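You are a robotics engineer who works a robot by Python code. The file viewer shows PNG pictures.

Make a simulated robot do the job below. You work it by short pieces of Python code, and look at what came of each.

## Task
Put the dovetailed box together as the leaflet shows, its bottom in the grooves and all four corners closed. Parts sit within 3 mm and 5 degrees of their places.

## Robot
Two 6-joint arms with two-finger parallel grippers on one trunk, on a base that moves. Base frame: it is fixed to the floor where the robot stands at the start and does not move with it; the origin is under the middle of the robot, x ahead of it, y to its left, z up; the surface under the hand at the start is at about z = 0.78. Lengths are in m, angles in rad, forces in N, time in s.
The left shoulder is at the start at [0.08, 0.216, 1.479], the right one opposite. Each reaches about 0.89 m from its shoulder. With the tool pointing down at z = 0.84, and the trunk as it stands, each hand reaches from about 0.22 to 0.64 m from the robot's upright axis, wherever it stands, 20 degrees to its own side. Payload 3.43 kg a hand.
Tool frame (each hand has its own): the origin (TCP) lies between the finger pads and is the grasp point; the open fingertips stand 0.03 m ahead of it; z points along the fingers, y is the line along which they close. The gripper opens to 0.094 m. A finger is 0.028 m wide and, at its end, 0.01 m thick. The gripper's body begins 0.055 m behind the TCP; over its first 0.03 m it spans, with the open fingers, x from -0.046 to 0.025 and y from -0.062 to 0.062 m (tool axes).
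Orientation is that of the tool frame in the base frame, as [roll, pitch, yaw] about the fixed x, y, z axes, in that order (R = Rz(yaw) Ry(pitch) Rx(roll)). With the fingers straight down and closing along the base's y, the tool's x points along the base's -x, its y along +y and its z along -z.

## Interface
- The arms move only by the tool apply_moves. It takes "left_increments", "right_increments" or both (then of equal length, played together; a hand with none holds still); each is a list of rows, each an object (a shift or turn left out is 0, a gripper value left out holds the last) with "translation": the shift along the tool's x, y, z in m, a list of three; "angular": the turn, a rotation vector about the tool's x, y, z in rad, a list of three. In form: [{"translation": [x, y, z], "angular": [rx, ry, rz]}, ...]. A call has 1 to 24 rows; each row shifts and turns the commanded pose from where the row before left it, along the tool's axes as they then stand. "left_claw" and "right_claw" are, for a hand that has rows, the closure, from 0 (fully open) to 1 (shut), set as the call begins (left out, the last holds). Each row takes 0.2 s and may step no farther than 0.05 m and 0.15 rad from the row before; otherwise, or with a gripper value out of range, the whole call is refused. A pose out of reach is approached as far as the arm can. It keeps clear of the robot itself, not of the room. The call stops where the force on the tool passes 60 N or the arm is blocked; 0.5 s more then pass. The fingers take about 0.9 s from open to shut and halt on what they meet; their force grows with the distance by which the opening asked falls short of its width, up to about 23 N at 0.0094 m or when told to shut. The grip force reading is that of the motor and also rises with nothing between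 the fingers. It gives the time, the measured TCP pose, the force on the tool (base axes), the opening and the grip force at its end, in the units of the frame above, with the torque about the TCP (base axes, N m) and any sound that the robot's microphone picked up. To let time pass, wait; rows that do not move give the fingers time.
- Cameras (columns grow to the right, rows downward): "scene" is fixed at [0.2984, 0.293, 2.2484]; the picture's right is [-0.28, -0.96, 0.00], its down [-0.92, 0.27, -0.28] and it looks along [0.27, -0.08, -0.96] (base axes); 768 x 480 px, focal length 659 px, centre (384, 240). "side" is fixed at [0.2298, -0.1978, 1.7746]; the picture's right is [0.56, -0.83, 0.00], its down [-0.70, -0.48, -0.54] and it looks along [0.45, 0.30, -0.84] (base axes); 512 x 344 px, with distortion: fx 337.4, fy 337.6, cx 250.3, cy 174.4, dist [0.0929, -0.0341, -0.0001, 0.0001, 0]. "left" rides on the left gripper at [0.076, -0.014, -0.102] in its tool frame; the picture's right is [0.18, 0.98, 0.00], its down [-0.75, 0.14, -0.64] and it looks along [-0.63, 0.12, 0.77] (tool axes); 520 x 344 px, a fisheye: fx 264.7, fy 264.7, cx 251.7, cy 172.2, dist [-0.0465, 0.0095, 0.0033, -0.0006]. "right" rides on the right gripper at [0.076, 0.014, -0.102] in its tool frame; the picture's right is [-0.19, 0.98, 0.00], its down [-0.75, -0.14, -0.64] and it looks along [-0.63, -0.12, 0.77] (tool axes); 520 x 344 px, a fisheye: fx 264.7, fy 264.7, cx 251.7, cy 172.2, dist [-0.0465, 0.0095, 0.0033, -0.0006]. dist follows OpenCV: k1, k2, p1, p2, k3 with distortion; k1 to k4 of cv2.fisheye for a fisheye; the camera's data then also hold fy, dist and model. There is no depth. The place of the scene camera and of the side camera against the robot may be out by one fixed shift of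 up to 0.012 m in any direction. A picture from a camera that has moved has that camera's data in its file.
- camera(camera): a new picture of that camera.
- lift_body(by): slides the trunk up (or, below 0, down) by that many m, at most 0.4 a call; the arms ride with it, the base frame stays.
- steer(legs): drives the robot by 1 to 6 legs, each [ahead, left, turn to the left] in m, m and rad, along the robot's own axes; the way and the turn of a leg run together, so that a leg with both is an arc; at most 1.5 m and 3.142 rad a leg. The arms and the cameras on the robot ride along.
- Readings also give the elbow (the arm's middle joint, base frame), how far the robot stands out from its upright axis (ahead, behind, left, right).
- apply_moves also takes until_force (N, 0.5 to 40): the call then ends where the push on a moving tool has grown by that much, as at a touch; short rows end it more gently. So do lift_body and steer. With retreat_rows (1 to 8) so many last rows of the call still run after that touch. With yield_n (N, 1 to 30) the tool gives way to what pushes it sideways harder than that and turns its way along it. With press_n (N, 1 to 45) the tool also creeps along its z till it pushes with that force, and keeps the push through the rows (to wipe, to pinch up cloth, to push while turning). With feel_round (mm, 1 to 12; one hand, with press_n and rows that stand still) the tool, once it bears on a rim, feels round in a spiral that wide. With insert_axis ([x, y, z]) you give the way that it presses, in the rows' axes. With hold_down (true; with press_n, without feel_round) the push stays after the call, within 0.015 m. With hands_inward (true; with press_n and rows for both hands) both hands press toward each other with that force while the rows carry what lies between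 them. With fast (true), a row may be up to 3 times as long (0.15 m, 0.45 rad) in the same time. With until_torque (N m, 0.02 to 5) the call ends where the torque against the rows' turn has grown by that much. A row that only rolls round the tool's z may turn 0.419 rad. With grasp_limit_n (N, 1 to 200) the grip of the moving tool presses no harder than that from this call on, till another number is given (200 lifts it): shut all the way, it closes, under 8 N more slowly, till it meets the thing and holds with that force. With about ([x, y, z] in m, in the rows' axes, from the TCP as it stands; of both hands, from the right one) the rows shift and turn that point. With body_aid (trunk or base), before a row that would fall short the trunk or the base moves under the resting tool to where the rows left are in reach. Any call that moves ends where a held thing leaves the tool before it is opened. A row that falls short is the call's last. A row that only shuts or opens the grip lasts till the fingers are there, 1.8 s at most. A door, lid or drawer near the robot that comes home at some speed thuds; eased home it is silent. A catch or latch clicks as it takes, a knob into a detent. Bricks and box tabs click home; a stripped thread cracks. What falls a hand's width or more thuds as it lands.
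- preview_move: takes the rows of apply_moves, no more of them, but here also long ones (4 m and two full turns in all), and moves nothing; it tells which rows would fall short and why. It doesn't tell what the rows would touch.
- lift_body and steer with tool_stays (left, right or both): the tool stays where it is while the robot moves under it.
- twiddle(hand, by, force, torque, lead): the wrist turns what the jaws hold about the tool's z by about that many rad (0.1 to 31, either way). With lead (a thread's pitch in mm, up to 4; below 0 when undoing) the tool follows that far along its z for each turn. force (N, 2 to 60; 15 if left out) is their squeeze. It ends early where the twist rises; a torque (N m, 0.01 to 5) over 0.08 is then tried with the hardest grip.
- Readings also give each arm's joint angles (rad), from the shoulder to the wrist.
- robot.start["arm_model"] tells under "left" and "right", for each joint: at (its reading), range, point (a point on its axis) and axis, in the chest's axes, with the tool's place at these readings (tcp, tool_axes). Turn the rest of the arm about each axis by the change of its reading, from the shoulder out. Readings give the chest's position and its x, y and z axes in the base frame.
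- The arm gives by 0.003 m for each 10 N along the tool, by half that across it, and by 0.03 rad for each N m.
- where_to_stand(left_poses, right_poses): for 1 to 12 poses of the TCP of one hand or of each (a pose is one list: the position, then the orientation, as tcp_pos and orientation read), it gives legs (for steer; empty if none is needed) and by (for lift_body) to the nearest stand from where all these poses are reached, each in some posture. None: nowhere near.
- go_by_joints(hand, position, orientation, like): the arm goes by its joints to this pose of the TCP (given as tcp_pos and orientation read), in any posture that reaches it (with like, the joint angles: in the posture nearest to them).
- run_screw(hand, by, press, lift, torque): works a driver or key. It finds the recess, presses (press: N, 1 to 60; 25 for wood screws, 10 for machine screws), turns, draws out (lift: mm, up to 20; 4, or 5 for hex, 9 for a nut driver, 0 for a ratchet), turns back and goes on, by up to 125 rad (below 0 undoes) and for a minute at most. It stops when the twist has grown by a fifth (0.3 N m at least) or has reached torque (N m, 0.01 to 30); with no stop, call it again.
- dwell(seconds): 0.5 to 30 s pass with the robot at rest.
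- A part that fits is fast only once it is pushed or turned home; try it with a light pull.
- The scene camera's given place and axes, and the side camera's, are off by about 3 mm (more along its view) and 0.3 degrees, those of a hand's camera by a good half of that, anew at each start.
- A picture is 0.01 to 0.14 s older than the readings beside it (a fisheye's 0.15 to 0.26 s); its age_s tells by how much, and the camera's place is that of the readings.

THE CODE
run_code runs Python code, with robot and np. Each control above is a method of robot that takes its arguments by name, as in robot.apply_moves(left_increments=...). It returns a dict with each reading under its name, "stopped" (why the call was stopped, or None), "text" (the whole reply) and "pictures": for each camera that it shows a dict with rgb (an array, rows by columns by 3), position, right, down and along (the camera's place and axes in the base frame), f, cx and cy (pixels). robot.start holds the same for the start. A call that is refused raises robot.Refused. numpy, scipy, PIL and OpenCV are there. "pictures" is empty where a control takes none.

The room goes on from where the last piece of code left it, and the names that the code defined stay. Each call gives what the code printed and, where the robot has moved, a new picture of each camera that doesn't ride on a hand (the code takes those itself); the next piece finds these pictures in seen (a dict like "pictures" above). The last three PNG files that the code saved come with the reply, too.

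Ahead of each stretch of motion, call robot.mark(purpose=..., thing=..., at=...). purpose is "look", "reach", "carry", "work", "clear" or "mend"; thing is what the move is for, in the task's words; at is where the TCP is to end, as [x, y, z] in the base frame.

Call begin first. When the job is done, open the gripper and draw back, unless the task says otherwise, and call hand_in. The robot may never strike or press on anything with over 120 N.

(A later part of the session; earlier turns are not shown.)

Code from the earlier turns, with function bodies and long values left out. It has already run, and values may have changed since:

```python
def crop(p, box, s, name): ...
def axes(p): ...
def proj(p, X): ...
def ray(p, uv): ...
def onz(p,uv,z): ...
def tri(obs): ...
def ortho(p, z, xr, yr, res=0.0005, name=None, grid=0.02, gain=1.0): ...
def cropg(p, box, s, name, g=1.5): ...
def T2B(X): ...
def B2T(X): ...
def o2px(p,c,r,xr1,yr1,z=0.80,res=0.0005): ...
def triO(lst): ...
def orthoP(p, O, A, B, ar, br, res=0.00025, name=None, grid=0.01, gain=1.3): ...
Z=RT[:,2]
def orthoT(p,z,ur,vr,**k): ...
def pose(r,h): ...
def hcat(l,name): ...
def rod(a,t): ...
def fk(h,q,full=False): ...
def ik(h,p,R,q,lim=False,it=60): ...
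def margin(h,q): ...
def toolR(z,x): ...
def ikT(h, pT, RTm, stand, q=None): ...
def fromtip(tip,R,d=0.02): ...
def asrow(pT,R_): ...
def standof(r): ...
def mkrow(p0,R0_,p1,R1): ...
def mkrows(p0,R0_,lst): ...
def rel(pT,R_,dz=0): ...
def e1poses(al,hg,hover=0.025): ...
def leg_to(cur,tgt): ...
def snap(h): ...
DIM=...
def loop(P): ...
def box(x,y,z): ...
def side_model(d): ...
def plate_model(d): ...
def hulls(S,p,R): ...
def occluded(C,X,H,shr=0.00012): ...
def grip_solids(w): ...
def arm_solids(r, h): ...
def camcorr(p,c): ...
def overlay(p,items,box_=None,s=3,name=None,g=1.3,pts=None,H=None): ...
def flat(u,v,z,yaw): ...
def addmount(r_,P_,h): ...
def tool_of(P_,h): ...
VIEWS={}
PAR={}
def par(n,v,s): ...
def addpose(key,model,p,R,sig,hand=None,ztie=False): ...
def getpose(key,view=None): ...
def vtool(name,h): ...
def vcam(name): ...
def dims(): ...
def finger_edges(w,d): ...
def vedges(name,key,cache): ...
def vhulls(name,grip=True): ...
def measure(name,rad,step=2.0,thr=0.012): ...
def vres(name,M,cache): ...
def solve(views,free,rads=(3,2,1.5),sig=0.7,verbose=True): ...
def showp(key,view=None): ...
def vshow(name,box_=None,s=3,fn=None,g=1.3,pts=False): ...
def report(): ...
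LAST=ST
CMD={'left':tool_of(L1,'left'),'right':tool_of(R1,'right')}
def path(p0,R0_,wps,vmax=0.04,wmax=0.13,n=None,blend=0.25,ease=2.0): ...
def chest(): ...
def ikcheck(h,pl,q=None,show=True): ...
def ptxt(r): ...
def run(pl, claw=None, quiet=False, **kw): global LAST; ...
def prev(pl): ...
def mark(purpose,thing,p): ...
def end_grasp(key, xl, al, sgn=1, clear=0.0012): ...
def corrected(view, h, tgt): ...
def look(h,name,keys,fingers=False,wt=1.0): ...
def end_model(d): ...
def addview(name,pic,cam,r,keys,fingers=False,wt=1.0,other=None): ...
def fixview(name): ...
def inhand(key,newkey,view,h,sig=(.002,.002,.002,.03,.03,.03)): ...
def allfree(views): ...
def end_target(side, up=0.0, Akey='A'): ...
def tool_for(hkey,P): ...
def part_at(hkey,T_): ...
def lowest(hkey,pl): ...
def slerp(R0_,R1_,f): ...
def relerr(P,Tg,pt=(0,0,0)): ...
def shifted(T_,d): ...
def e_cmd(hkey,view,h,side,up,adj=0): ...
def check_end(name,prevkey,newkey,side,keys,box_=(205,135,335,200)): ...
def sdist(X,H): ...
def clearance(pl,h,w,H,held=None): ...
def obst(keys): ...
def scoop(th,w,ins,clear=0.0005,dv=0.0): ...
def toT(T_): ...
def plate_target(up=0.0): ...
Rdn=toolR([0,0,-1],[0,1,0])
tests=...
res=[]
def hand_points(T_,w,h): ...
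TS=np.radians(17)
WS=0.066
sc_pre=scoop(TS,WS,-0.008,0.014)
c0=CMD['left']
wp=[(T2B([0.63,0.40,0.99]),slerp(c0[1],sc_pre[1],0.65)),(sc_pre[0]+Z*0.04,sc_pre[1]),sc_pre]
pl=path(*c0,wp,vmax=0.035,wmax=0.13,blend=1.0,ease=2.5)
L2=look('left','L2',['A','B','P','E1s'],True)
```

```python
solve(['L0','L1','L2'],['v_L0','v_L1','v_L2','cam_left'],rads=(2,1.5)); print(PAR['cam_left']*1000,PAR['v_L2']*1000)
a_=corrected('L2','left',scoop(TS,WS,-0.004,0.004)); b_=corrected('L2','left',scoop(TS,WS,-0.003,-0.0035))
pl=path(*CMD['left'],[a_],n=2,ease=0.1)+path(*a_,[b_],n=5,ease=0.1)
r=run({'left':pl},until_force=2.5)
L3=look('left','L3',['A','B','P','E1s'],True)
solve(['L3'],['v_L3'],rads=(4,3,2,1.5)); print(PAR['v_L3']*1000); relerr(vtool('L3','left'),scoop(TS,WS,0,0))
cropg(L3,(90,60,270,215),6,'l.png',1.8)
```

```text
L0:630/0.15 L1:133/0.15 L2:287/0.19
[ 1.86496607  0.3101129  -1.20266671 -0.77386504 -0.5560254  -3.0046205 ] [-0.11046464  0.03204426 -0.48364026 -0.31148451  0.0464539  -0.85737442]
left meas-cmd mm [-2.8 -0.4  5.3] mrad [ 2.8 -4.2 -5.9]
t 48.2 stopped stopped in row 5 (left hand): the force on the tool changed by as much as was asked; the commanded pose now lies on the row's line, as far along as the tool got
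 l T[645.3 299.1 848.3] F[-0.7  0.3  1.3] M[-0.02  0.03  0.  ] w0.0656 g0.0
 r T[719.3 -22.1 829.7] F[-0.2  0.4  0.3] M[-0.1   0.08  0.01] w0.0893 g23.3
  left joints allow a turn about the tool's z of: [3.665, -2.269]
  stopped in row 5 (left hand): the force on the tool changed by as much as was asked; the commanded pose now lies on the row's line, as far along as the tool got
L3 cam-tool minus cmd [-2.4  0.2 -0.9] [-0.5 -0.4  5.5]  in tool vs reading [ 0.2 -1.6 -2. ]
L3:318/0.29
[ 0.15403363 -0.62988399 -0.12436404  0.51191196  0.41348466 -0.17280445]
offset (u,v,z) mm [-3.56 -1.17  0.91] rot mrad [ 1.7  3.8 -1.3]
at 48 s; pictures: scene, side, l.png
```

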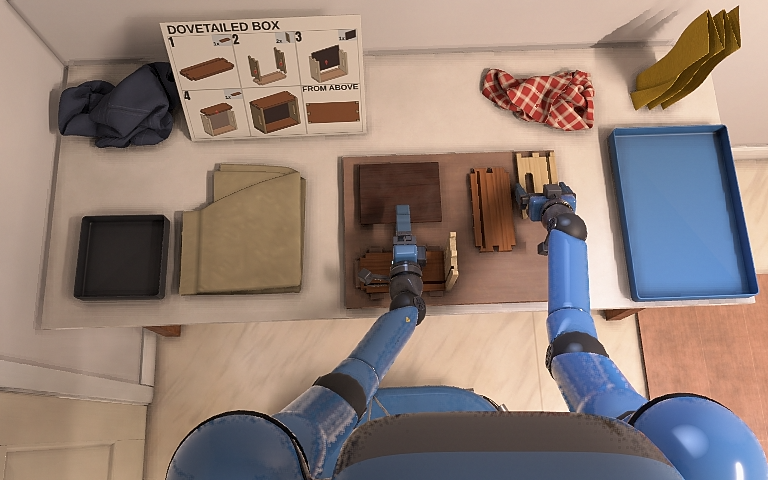

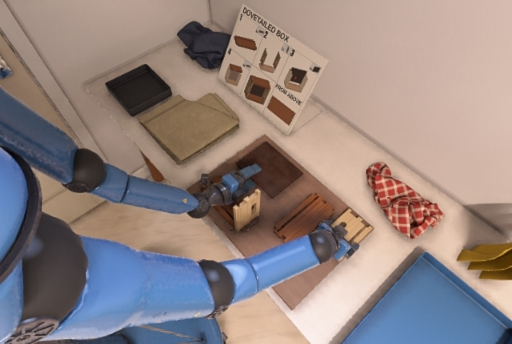

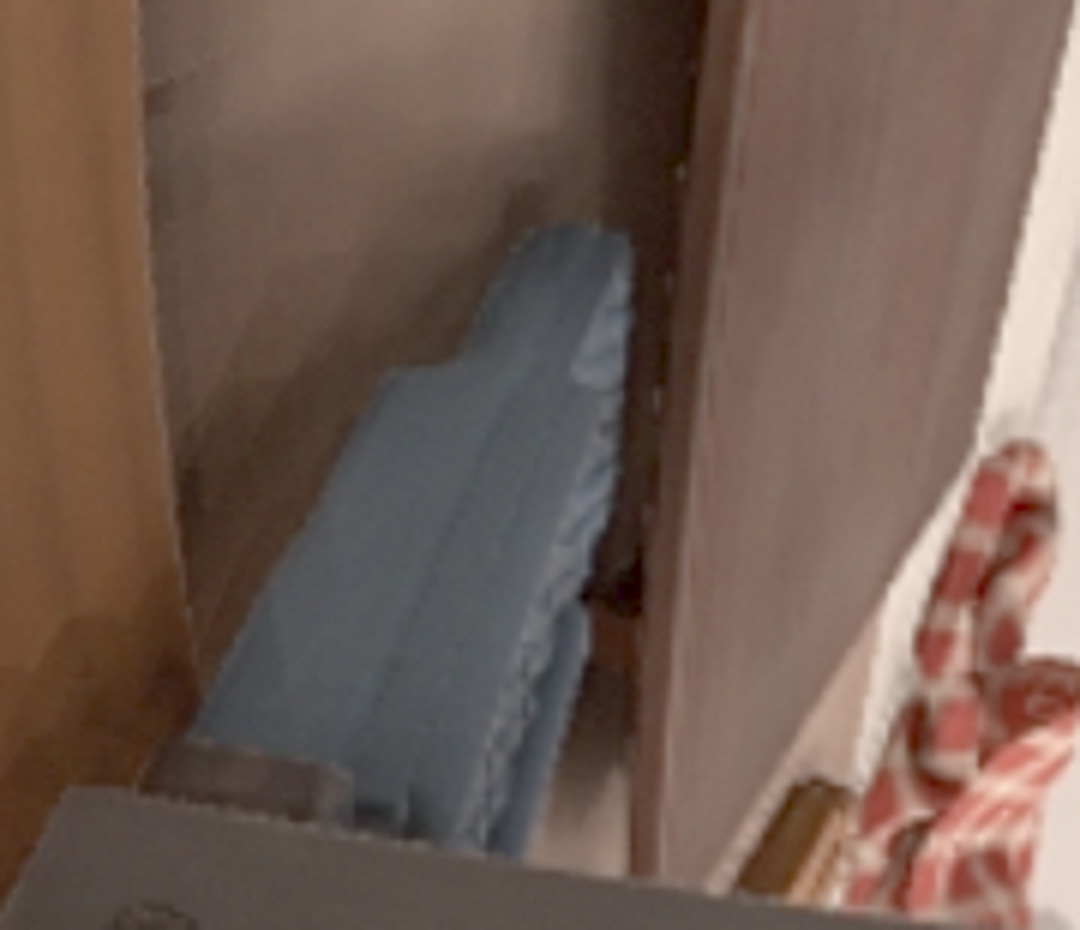

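```python
c_=CMD['left']; a=getpose('P')[1][:,1]
pl=[shifted(c_,a*d-Z*e) for d,e in ((0.002,0.0003),(0.005,0.0006),(0.008,0.0008),(0.011,0.0008),(0.0135,0.0008),(0.0155,0.0008),(0.0155,0.0008),(0.0155,0.0008))]
r=run({'left':pl},until_force=6)
addpose('P2','P',*getpose('P'),[.001,.005,.001,.01,.003,.01])
L4=look('left','L4',['A','B','P2','E1s'],True)
solve(['L4'],['v_L4','p_P2'],rads=(5,4,3,2,1.5)); print(PAR['v_L4']*1000,PAR['p_P2']*1000); relerr(vtool('L4','left'),scoop(TS,WS,0,0))
cropg(L4,(90,60,270,215),6,'l.png',1.8); vshow('L4',(70,0,320,215),4,'a.png',1.6); None
```

```text
left meas-cmd mm [-14.7   0.7   0.3] mrad [-1. -2.  2.]
t 49.3 stopped stopped in row 3 (left hand): the force on the tool changed by as much as was asked; the commanded pose now lies on the row's line, as far along as the tool got
 l T[646.  299.7 847.8] F[1.5 0.2 1.3] M[-0.04 -0.07 -0.01] w0.0657 g0.0
 r T[719.6 -22.3 829.7] F[ 0.1 -0.2  2.2] M[-0.08  0.08 -0.02] w0.0893 g23.0
  left joints allow a turn about the tool's z of: [3.665, -2.269]
  stopped in row 3 (left hand): the force on the tool changed by as much as was asked; the commanded pose now lies on the row's line, as far along as the tool got
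L4 cam-tool minus cmd [-1.  -0.5 -0.1] [ 1.2 -0.4  1.9]  in tool vs reading [-0.5 -0.4 -0.9]
L4:303/0.18
[ 0.0462646  -0.09908912  0.11077818  0.29064571  0.1027515   0.03479747] [ 0.06435282 -0.63025413  0.2696043   4.22054509  0.16617067  2.67692456]
offset (u,v,z) mm [-1.7  -1.03  1.27] rot mrad [ 1.7  1.6 -1.4]
at 49 s; pictures: scene, side, l.png, a.png
```

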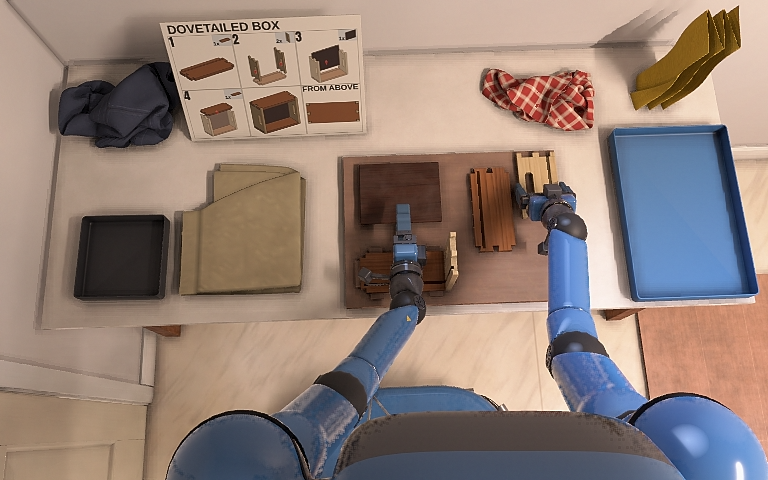

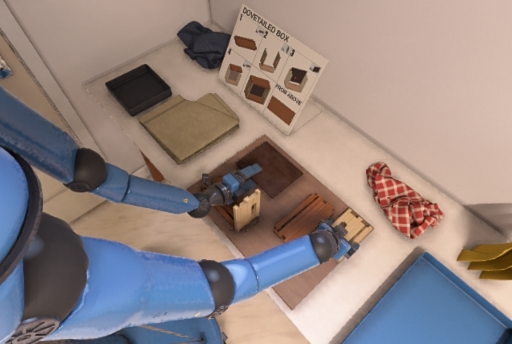

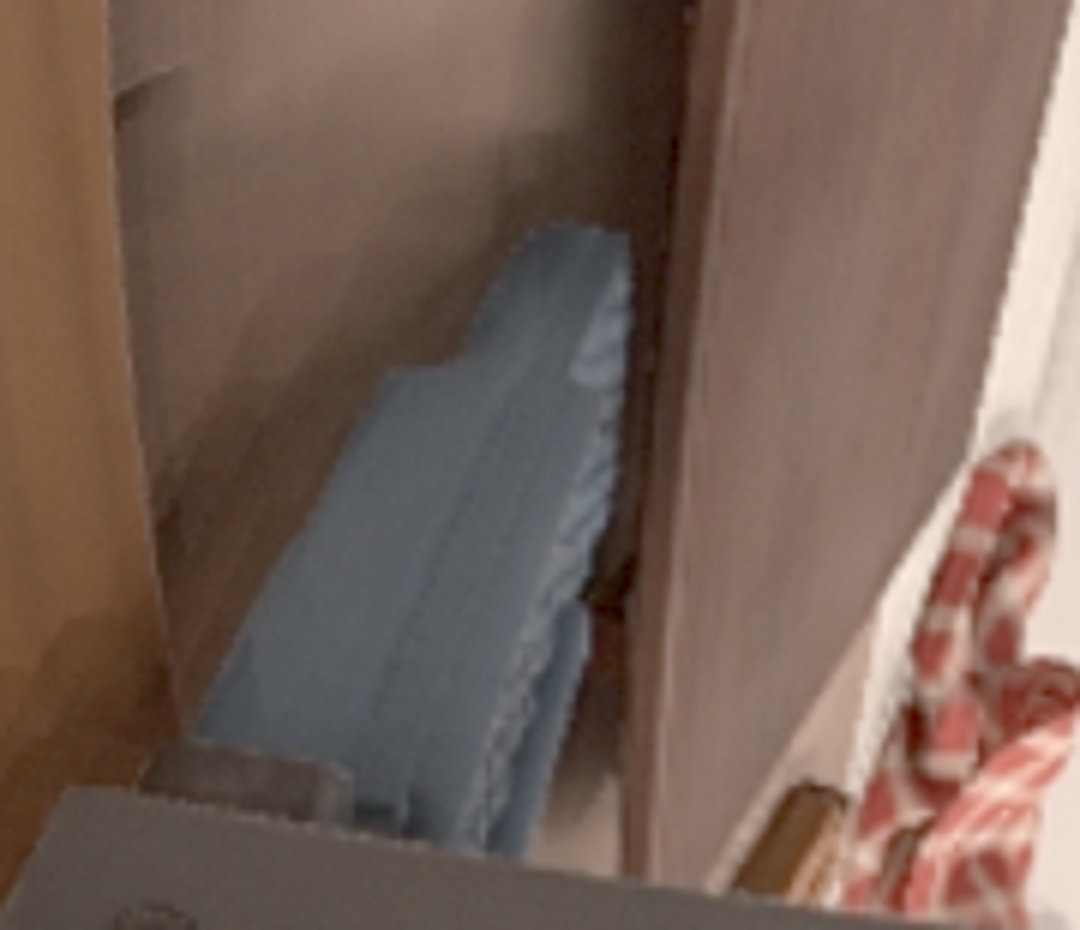

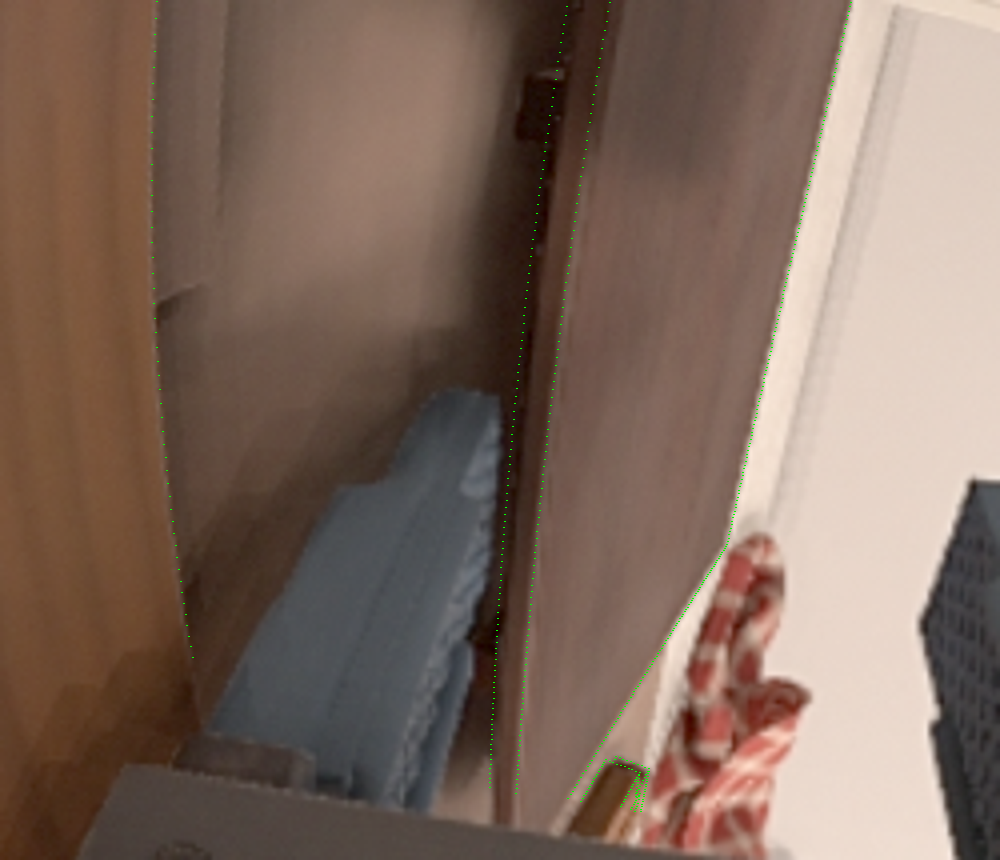

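```python
c_=CMD['left']
pl=[shifted(c_,a*d+Z*e) for d,e in ((0.0,0.001),(0.002,0.001),(0.005,0.001),(0.008,0.001),(0.011,0.001),(0.0135,0.001),(0.0135,0.001),(0.0135,0.001))]
r=run({'left':pl},until_force=5)
addpose('P3','P',*getpose('P'),[.001,.005,.001,.01,.003,.01])
L5=look('left','L5',['A','B','P3','E1s'],True)
solve(['L5'],['v_L5','p_P3'],rads=(5,4,3,2,1.5)); print(PAR['v_L5']*1000,PAR['p_P3']*1000); relerr(vtool('L5','left'),scoop(TS,WS,0,0))
cropg(L5,(90,60,270,215),6,'l.png',1.8); vshow('L5',(70,0,320,215),4,'a.png',1.6); None
```

```text
left meas-cmd mm [0.1 0.3 1.3] mrad [ 0.  2. -1.]
t 51.0 stopped None
 l T[659.7 300.  850.1] F[-0.9 -0.  -0.5] M[-0.02  0.03 -0.03] w0.0663 g0.3
 r T[719.5 -22.1 829.7] F[-1.  -1.1  0. ] M[ 0.06 -0.03  0.01] w0.0893 g23.0
  left_mean force: [0.11, 0.21, -0.17]
  right_mean force: [0.13, -0.06, 1.59]
  left joints allow a turn about the tool's z of: [3.665, -2.269]
L5 cam-tool minus cmd [-1.2 -0.1  0.9] [3.1 0.9 1.5]  in tool vs reading [-0.5 -0.7 -1.2]
L5:255/0.25
[ 0.0287221  -0.94951376 -0.27642048  0.73065645  0.37229439 -0.31132729] [-0.12329502 -0.35032343  0.9179938  15.63887425  0.77115578  2.08473757]
offset (u,v,z) mm [11.12 -0.75  2.74] rot mrad [ 2.4  3.7 -1.8]
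at 51 s; pictures: scene, side, l.png, a.png
```

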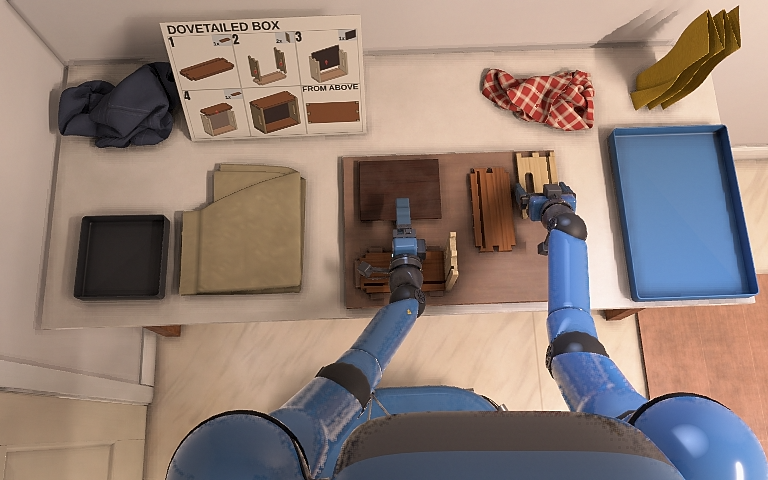

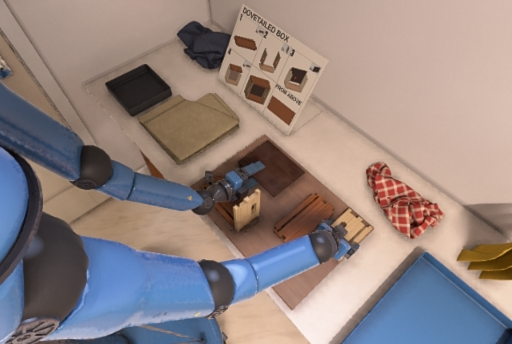

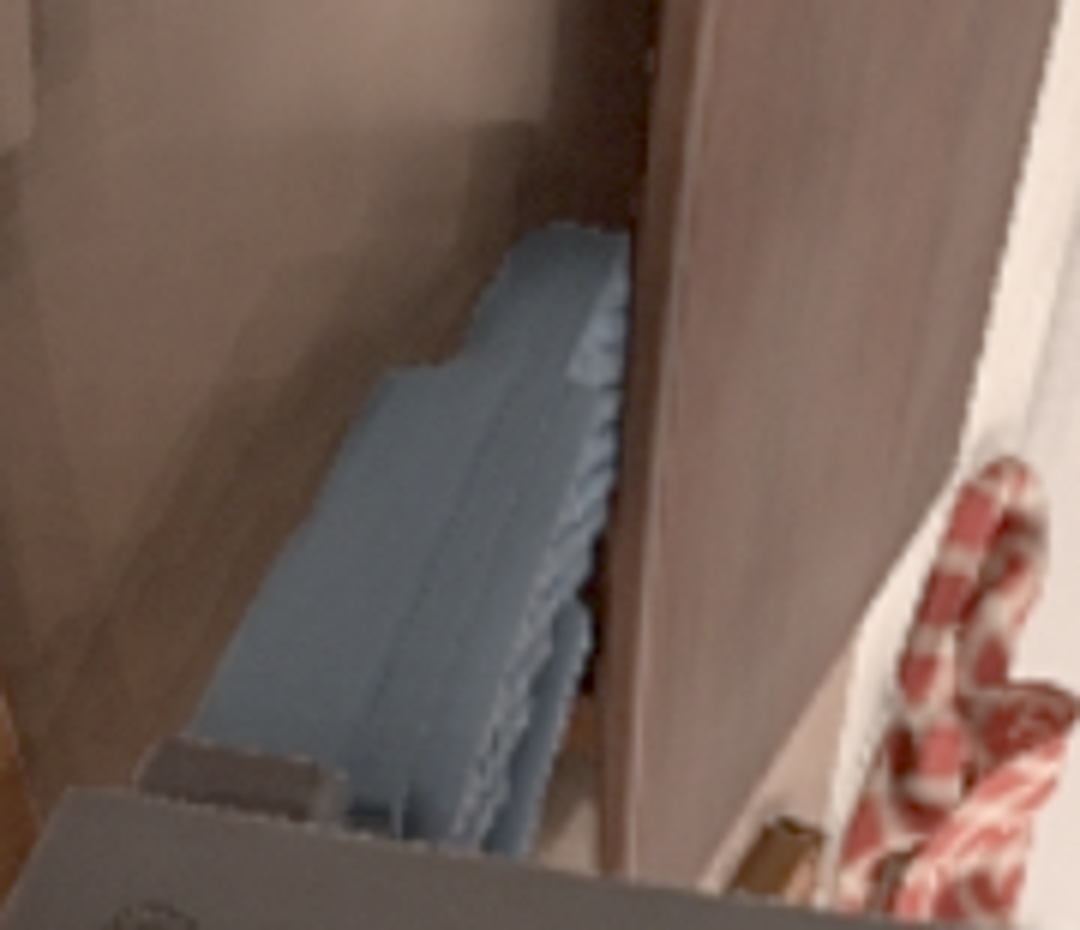

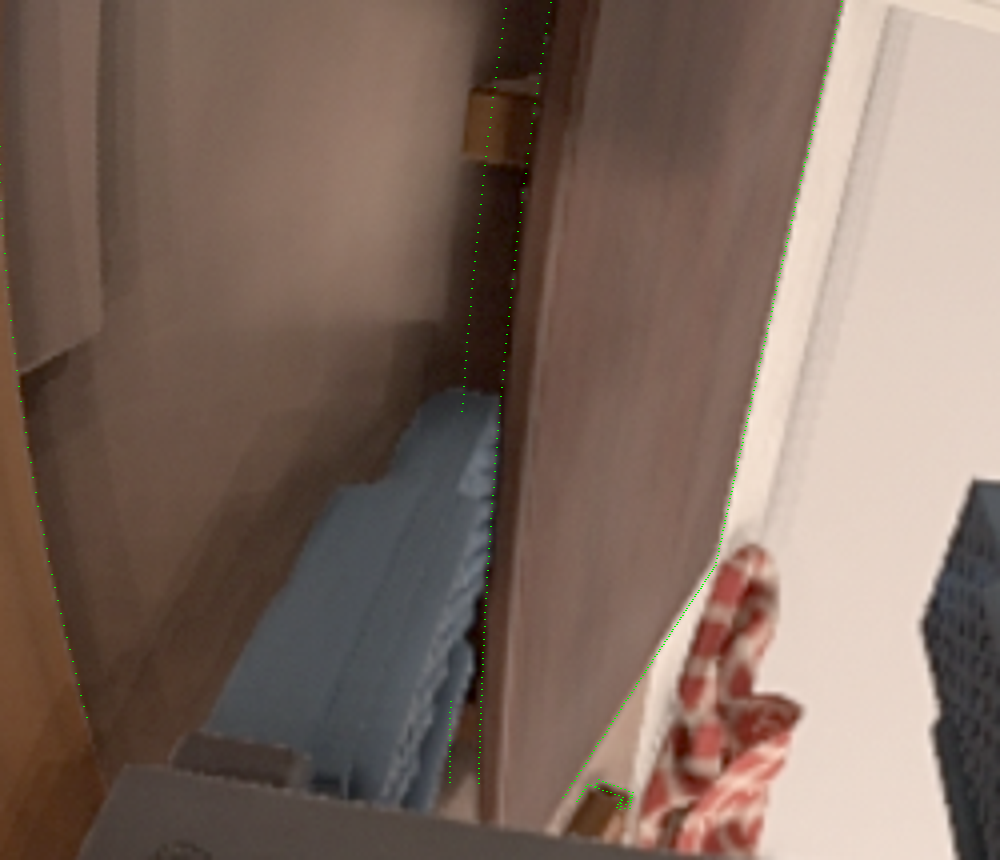

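```python
p_,R_=getpose('P'); addpose('P3','P',p_+a*0.007,R_,[.001,.005,.0003,.003,.001,.01]); PAR['v_L5'][:]=0
addview('S18',seen['scene'],'scene',LAST,['P3'],wt=1.0)
solve(['S18'],['p_P3'],rads=(3,2,1.5)); showp('P3')
solve(['L5','S18'],['v_L5','p_P3'],rads=(3,2,1.5)); showp('P3'); print(PAR['v_L5']*1000)
def tipT(view,h,w,s=-1):
    p,R=vtool(view,h); return p+R@[0,s*w/2,0.03]
pp,RR=getpose('P3'); print('tip in plate frame',RR.T@(tipT('L5','left',LAST['left_width'])-pp)*1000, DIM['Wp'],DIM['tp'])
vshow('L5',(70,0,320,215),4,'a.png',1.6); vshow('S18',(345,145,460,240),8,'b.png',1.6); None
```

```text
S18:91/0.16
P3 [746.76 300.24 814.18] x [-0.0078 -1.     -0.    ] y [ 1.     -0.0078  0.    ] sd [0.36 0.57 0.3  3.   1.   6.06]
L5:295/0.18 S18:91/0.17
P3 [746.53 300.13 814.44] x [-9.5e-03 -1.0e+00  1.0e-04] y [ 1.     -0.0095  0.0015] sd [0.35 0.46 0.24 1.83 0.96 5.14]
[ 0.18878637 -1.13374632 -0.04471661  0.96094845  0.62948142 -0.1956997 ]
tip in plate frame [  0.87347645 -69.07917936  -6.02911451] 0.14565249180509807 0.005404739955212906
at 51 s; pictures: a.png, b.png
```

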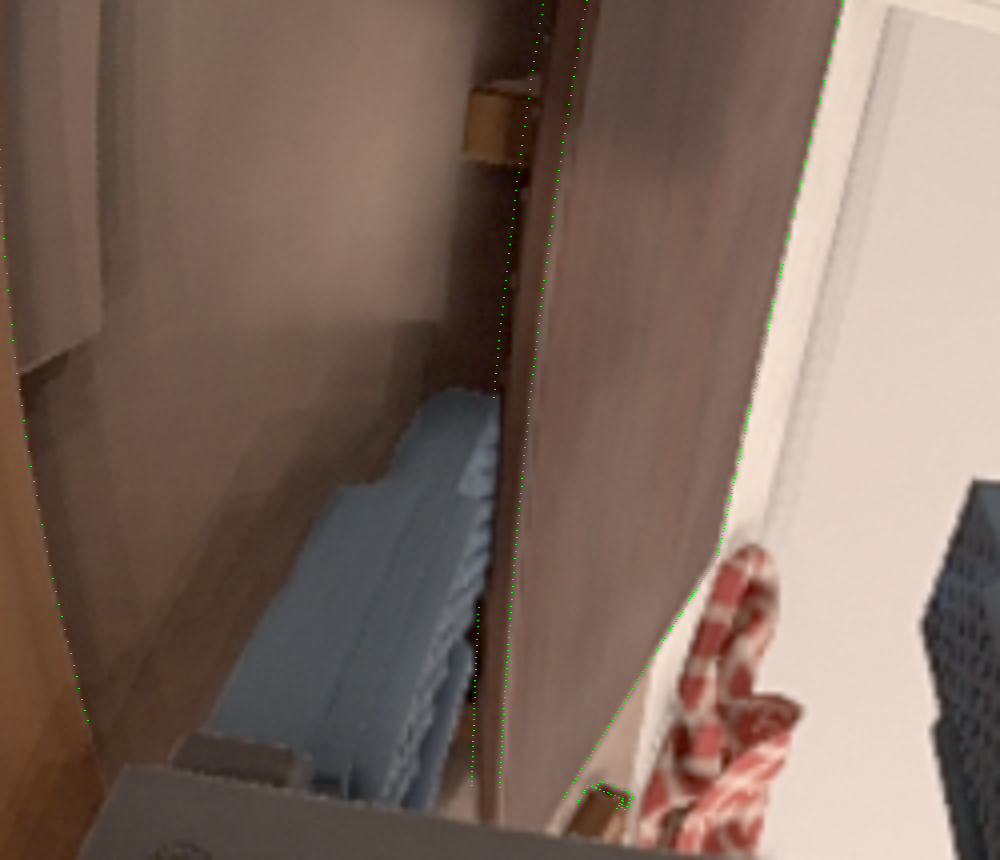

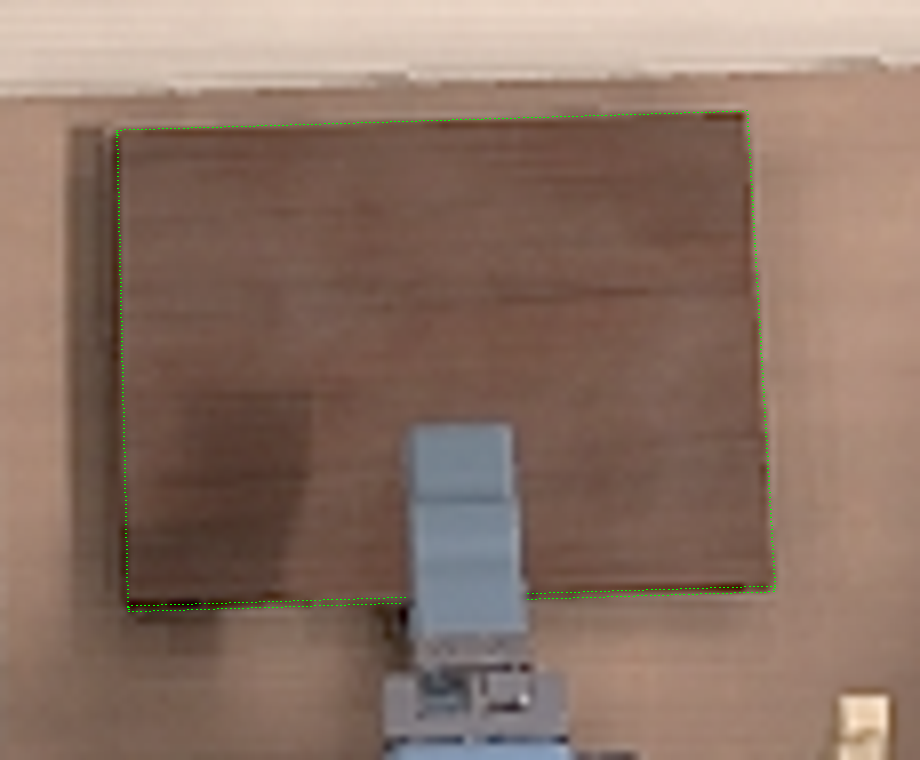

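```python
c_=CMD['left']
pl=[shifted(c_,a*d+Z*e) for d,e in ((0.0,-0.0017),(0.002,-0.0018),(0.004,-0.0018),(0.006,-0.0018),(0.0075,-0.0018),(0.0075,-0.0018),(0.0075,-0.0018))]
r=run({'left':pl},until_force=5)
p_,R_=getpose('P3'); addpose('P4','P',p_+a*0.002,R_,[.001,.005,.0003,.003,.001,.01])
L6=look('left','L6',['A','B','P4','E1s'],True)
addview('S19',robot.camera(camera='scene')['pictures']['scene'],'scene',LAST,['P4'],wt=1.0)
solve(['S19'],['p_P4'],rads=(3,2,1.5)); showp('P4')
solve(['L6','S19'],['v_L6','p_P4'],rads=(3,2,1.5)); showp('P4'); print(PAR['v_L6']*1000); relerr(vtool('L6','left'),scoop(TS,WS,0,0))
pp,RR=getpose('P4'); print('tip in plate frame',RR.T@(tipT('L6','left',LAST['left_width'])-pp)*1000)
cropg(L6,(150,70,250,170),9,'l.png',1.8); vshow('L6',(70,0,320,215),4,'a.png',1.6); None
```

```text
left meas-cmd mm [-5.2  0.2  2.2] mrad [ 2. -0. -1.]
t 52.2 stopped stopped in row 3 (left hand): the force on the tool changed by as much as was asked; the commanded pose now lies on the row's line, as far along as the tool got
 l T[661.9 299.8 849.2] F[-0.3  1.2  1.2] M[-0.   -0.02  0.  ] w0.0657 g0.0
 r T[719.4 -22.1 829.7] F[0.6 0.7 0.7] M[-0.1   0.06  0.  ] w0.0893 g23.3
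  left joints allow a turn about the tool's z of: [3.665, -2.269]
  stopped in row 3 (left hand): the force on the tool changed by as much as was asked; the commanded pose now lies on the row's line, as far along as the tool got
L6 cam-tool minus cmd [-2.  -0.5  0. ] [-3.2 -0.5  2.7]  in tool vs reading [-0.5 -0.6 -1.9]
S19:91/0.16
P4 [746.71 300.25 814.43] x [-1.010e-02 -9.999e-01  1.000e-04] y [ 0.9999 -0.0101  0.0015] sd [0.36 0.57 0.3  3.   1.   5.99]
L6:291/0.18 S19:91/0.17
P4 [746.33 300.15 814.66] x [-1.220e-02 -9.999e-01  1.000e-04] y [ 0.9999 -0.0122  0.0034] sd [0.35 0.47 0.25 1.83 0.96 5.15]
[ 0.20904486 -1.33692895 -0.20056229  1.00319035  0.77108421 -0.17771047]
offset (u,v,z) mm [12.95 -0.75  1.63] rot mrad [ 1.5  2.2 -1.3]
tip in plate frame [  1.26633953 -67.07824552  -6.67086796]
at 52 s; pictures: scene, side, l.png, a.png
```

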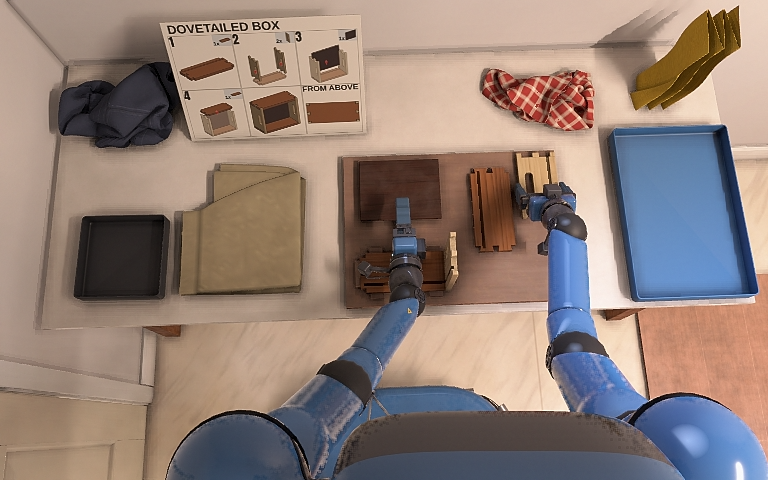

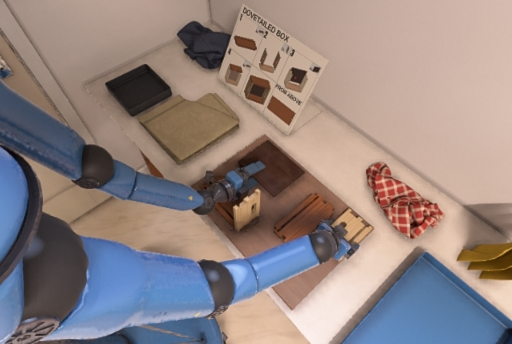

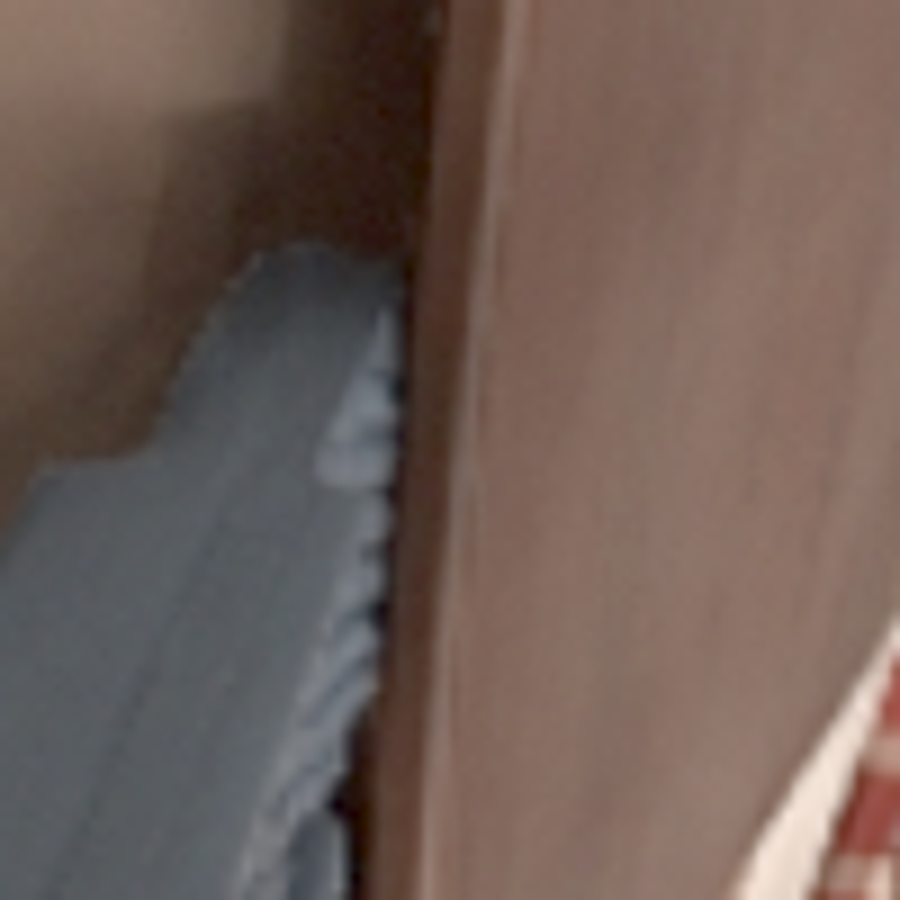

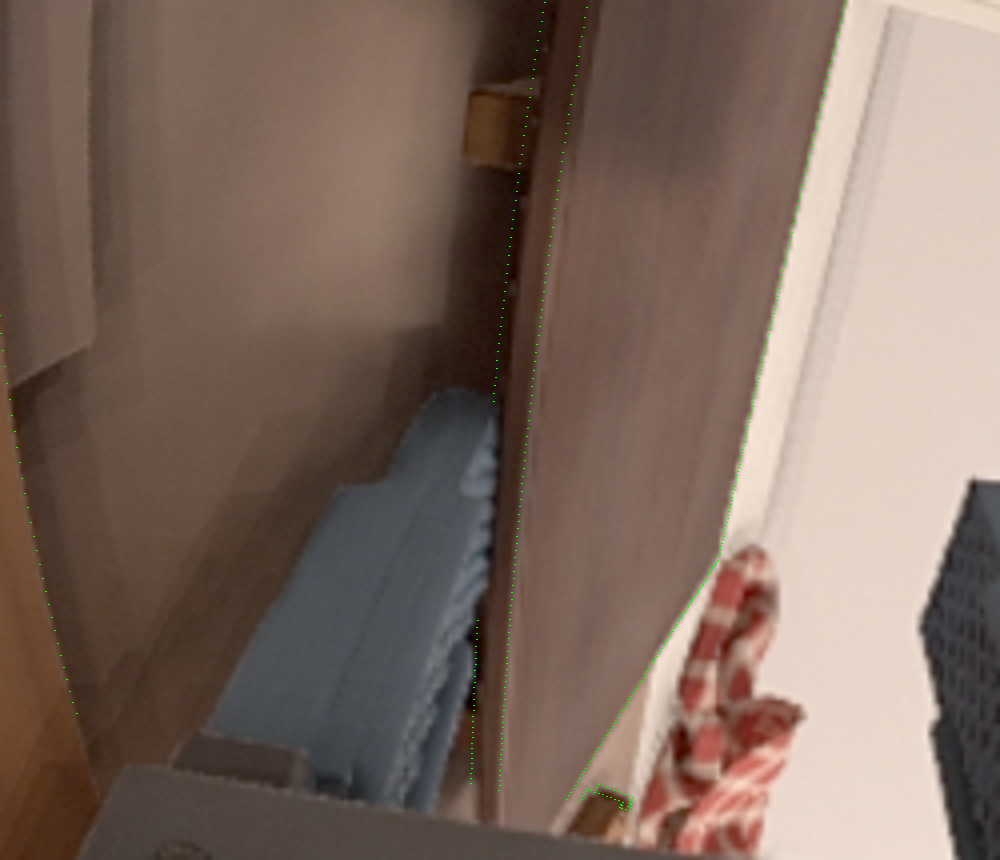

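```python
c_=CMD['left']
pl=[shifted(c_,Z*e+a*d) for e,d in ((0.0015,0.0005),(0.003,0.001),(0.0045,0.001),(0.006,0.001),(0.006,0.001),(0.006,0.001),(0.006,0.001))]
r=run({'left':pl},claw={'left':1.0})
L7=look('left','L7',['A','B','E1s'],False)
cropg(L7,(0,0,520,344),2.6,'l.png',1.5)
cropg(robot.camera(camera='scene')['pictures']['scene'],(335,140,475,280),7,'b.png',1.5)
```

```text
left meas-cmd mm [-0.  -1.4 -1.1] mrad [-2.  1.  0.]
t 53.7 stopped None
 l T[662.8 298.4 854.1] F[ 0.2 -0.1  0.2] M[-0.03  0.02  0.03] w0.0053 g22.7
 r T[719.5 -22.2 829.7] F[ 0.4  0.6 -0.2] M[-0.02  0.03  0.02] w0.0893 g23.0
  left_mean force: [0.26, -0.01, -0.4]
  right_mean force: [-0.28, 0.34, 1.54]
  left joints allow a turn about the tool's z of: [3.665, -2.269]
L7 cam-tool minus cmd [-1.6  1.  -1.8] [-1.2  0.3  1.5]  in tool vs reading [ 2.4 -1.2 -1.3]
at 54 s; pictures: scene, side, l.png, b.png
```

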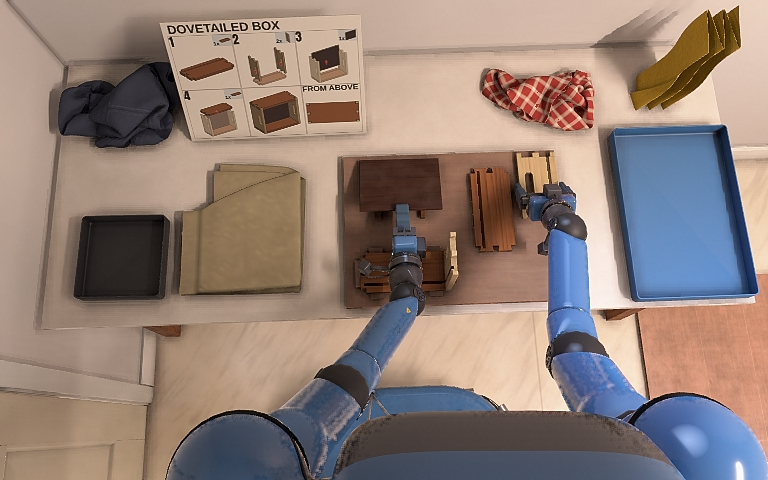

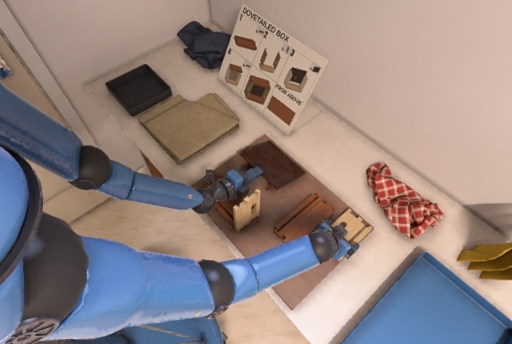

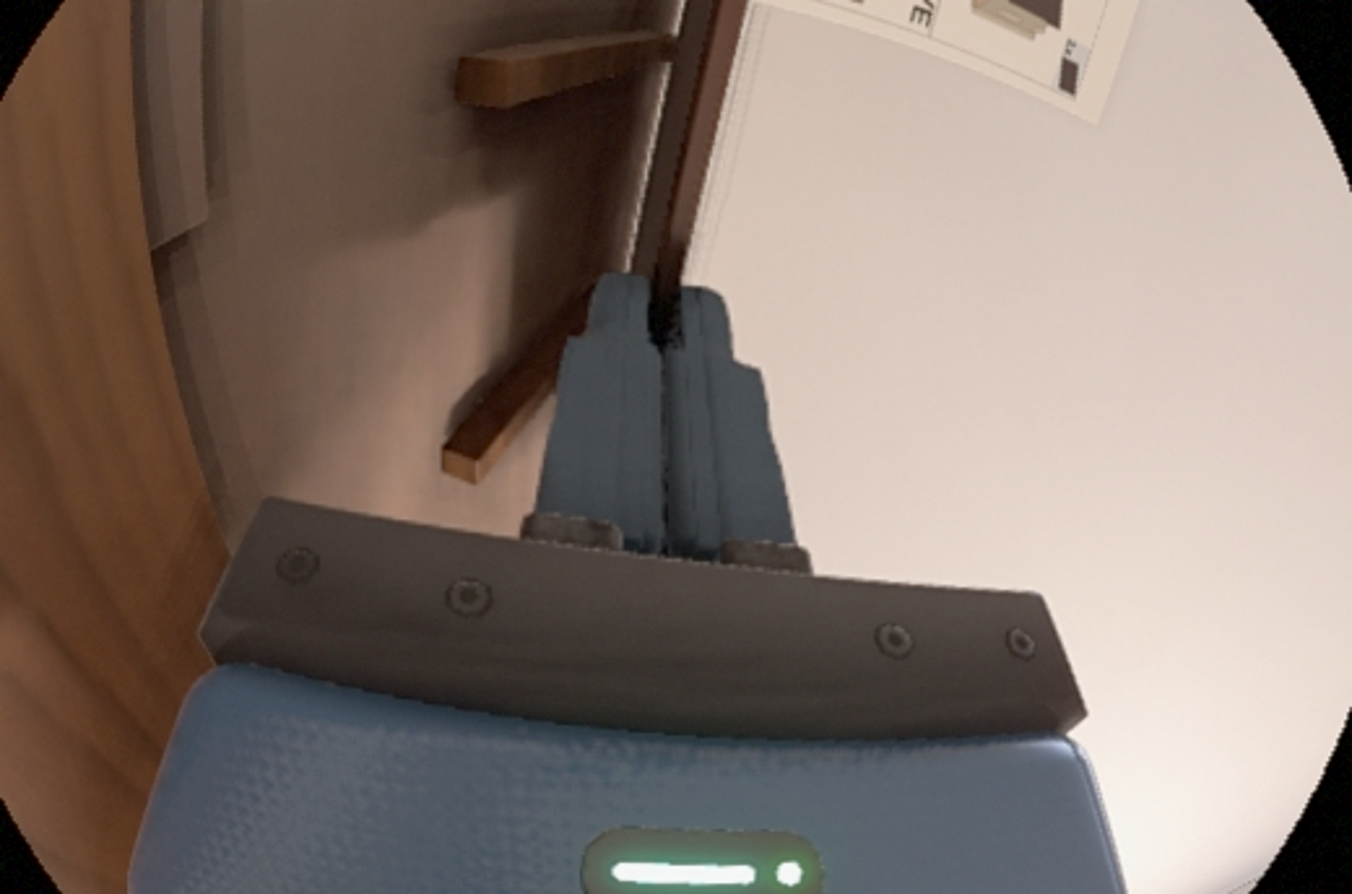

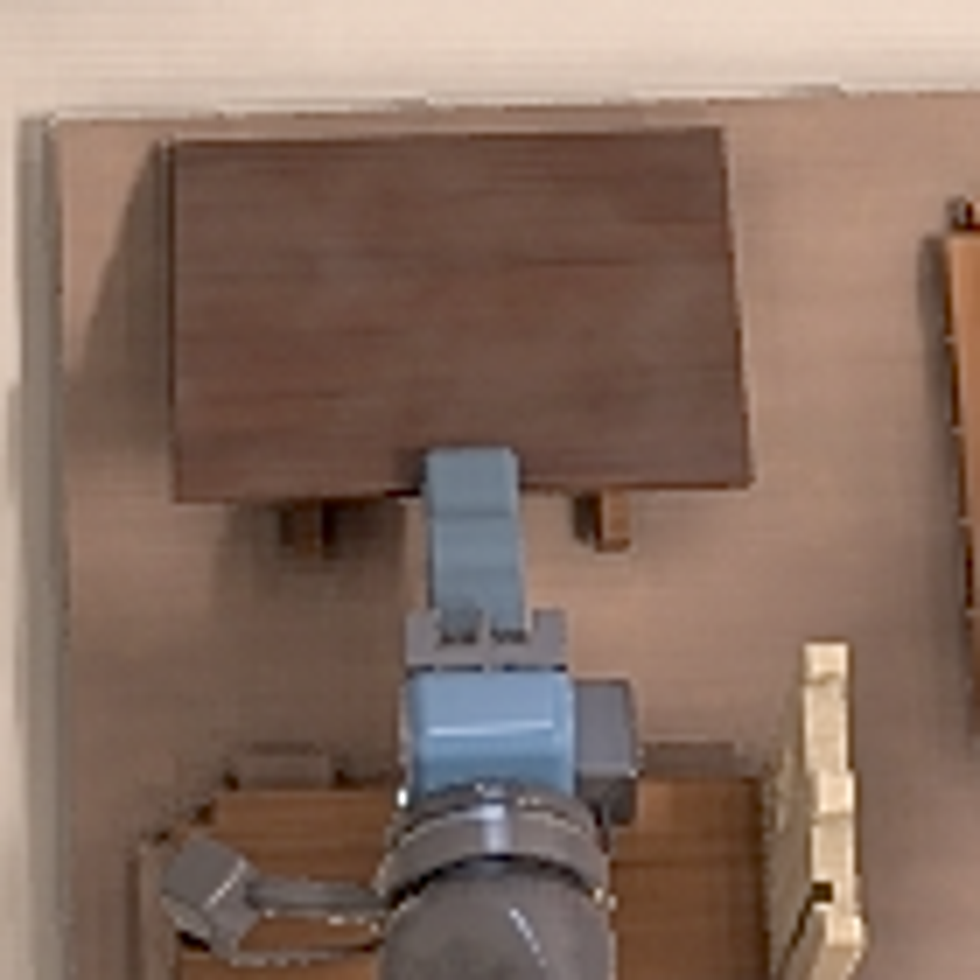

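```python
par('d_tp',0.006,0.0003); dims()
# plate frame in the tool: x=-tool x, y=tool z, z=tool y
Rh=np.c_[[-1,0,0],[0,0,1],[0,1,0]].astype(float); print(np.linalg.det(Rh))
addpose('Ph','P',[0.001,0.003,0.03-0.006+0.072],Rh,[.003,.003,.0003,.03,.004,.02],hand='left')
VIEWS['L7']['keys']=['A','B','Ph']
addview('S20',robot.camera(camera='scene')['pictures']['scene'],'scene',LAST,['Ph','E1s','B'],wt=1.0)
addview('D20',robot.camera(camera='side')['pictures']['side'],'side',LAST,['Ph'],wt=1.0)
solve(['L7'],['v_L7','p_Ph'],rads=(4,3,2,1.5))
for vn in ('S20','D20'): VIEWS[vn]['tools']['left']=vtool('L7','left')
solve(['L7','S20','D20'],['p_Ph'],rads=(3,2,1.5)); print(PAR['p_Ph']*1000,PAR['v_L7']*1000); showp('Ph','L7')
p_,R_=getpose('Ph'); print('depth',0.03-(p_-R_[:,1]*DIM['Wp']/2)[2])
vshow('L7',(150,0,350,215),4.5,'a.png',1.6); vshow('S20',(345,145,460,240),8,'b.png',1.6)
for px in ((284,552),(330,552),(598,552),(630,552)): print(B2T(onz(vcam('S20'),np.array(px)/7+[335,140],0.8085)))
```

```text
1.0
L7:172/0.14
L7:171/0.14 S20:234/0.15 D20:25/0.10
[ 1.15998654e-01  1.24993862e+00  8.38792016e-03 -1.48717058e+00
  4.61988313e-01 -1.04607008e+01] [ 5.13984380e-05 -3.00141559e-01 -2.67785855e-01  2.20417023e-02
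  2.23789663e-01 -2.50914296e-01]
Ph [755.55 299.93 827.77] x [-0.0163 -0.9999  0.0014] y [ 0.9551 -0.016  -0.2959] sd [0.35 0.58 0.13 2.09 2.91 6.91]
depth 0.005572242232682323
[0.67974425 0.35962095 0.8085    ]
[0.67911378 0.34461608 0.8085    ]
[0.67544154 0.25721769 0.8085    ]
[0.67500316 0.24678449 0.8085    ]
at 54 s; pictures: a.png, b.png
```

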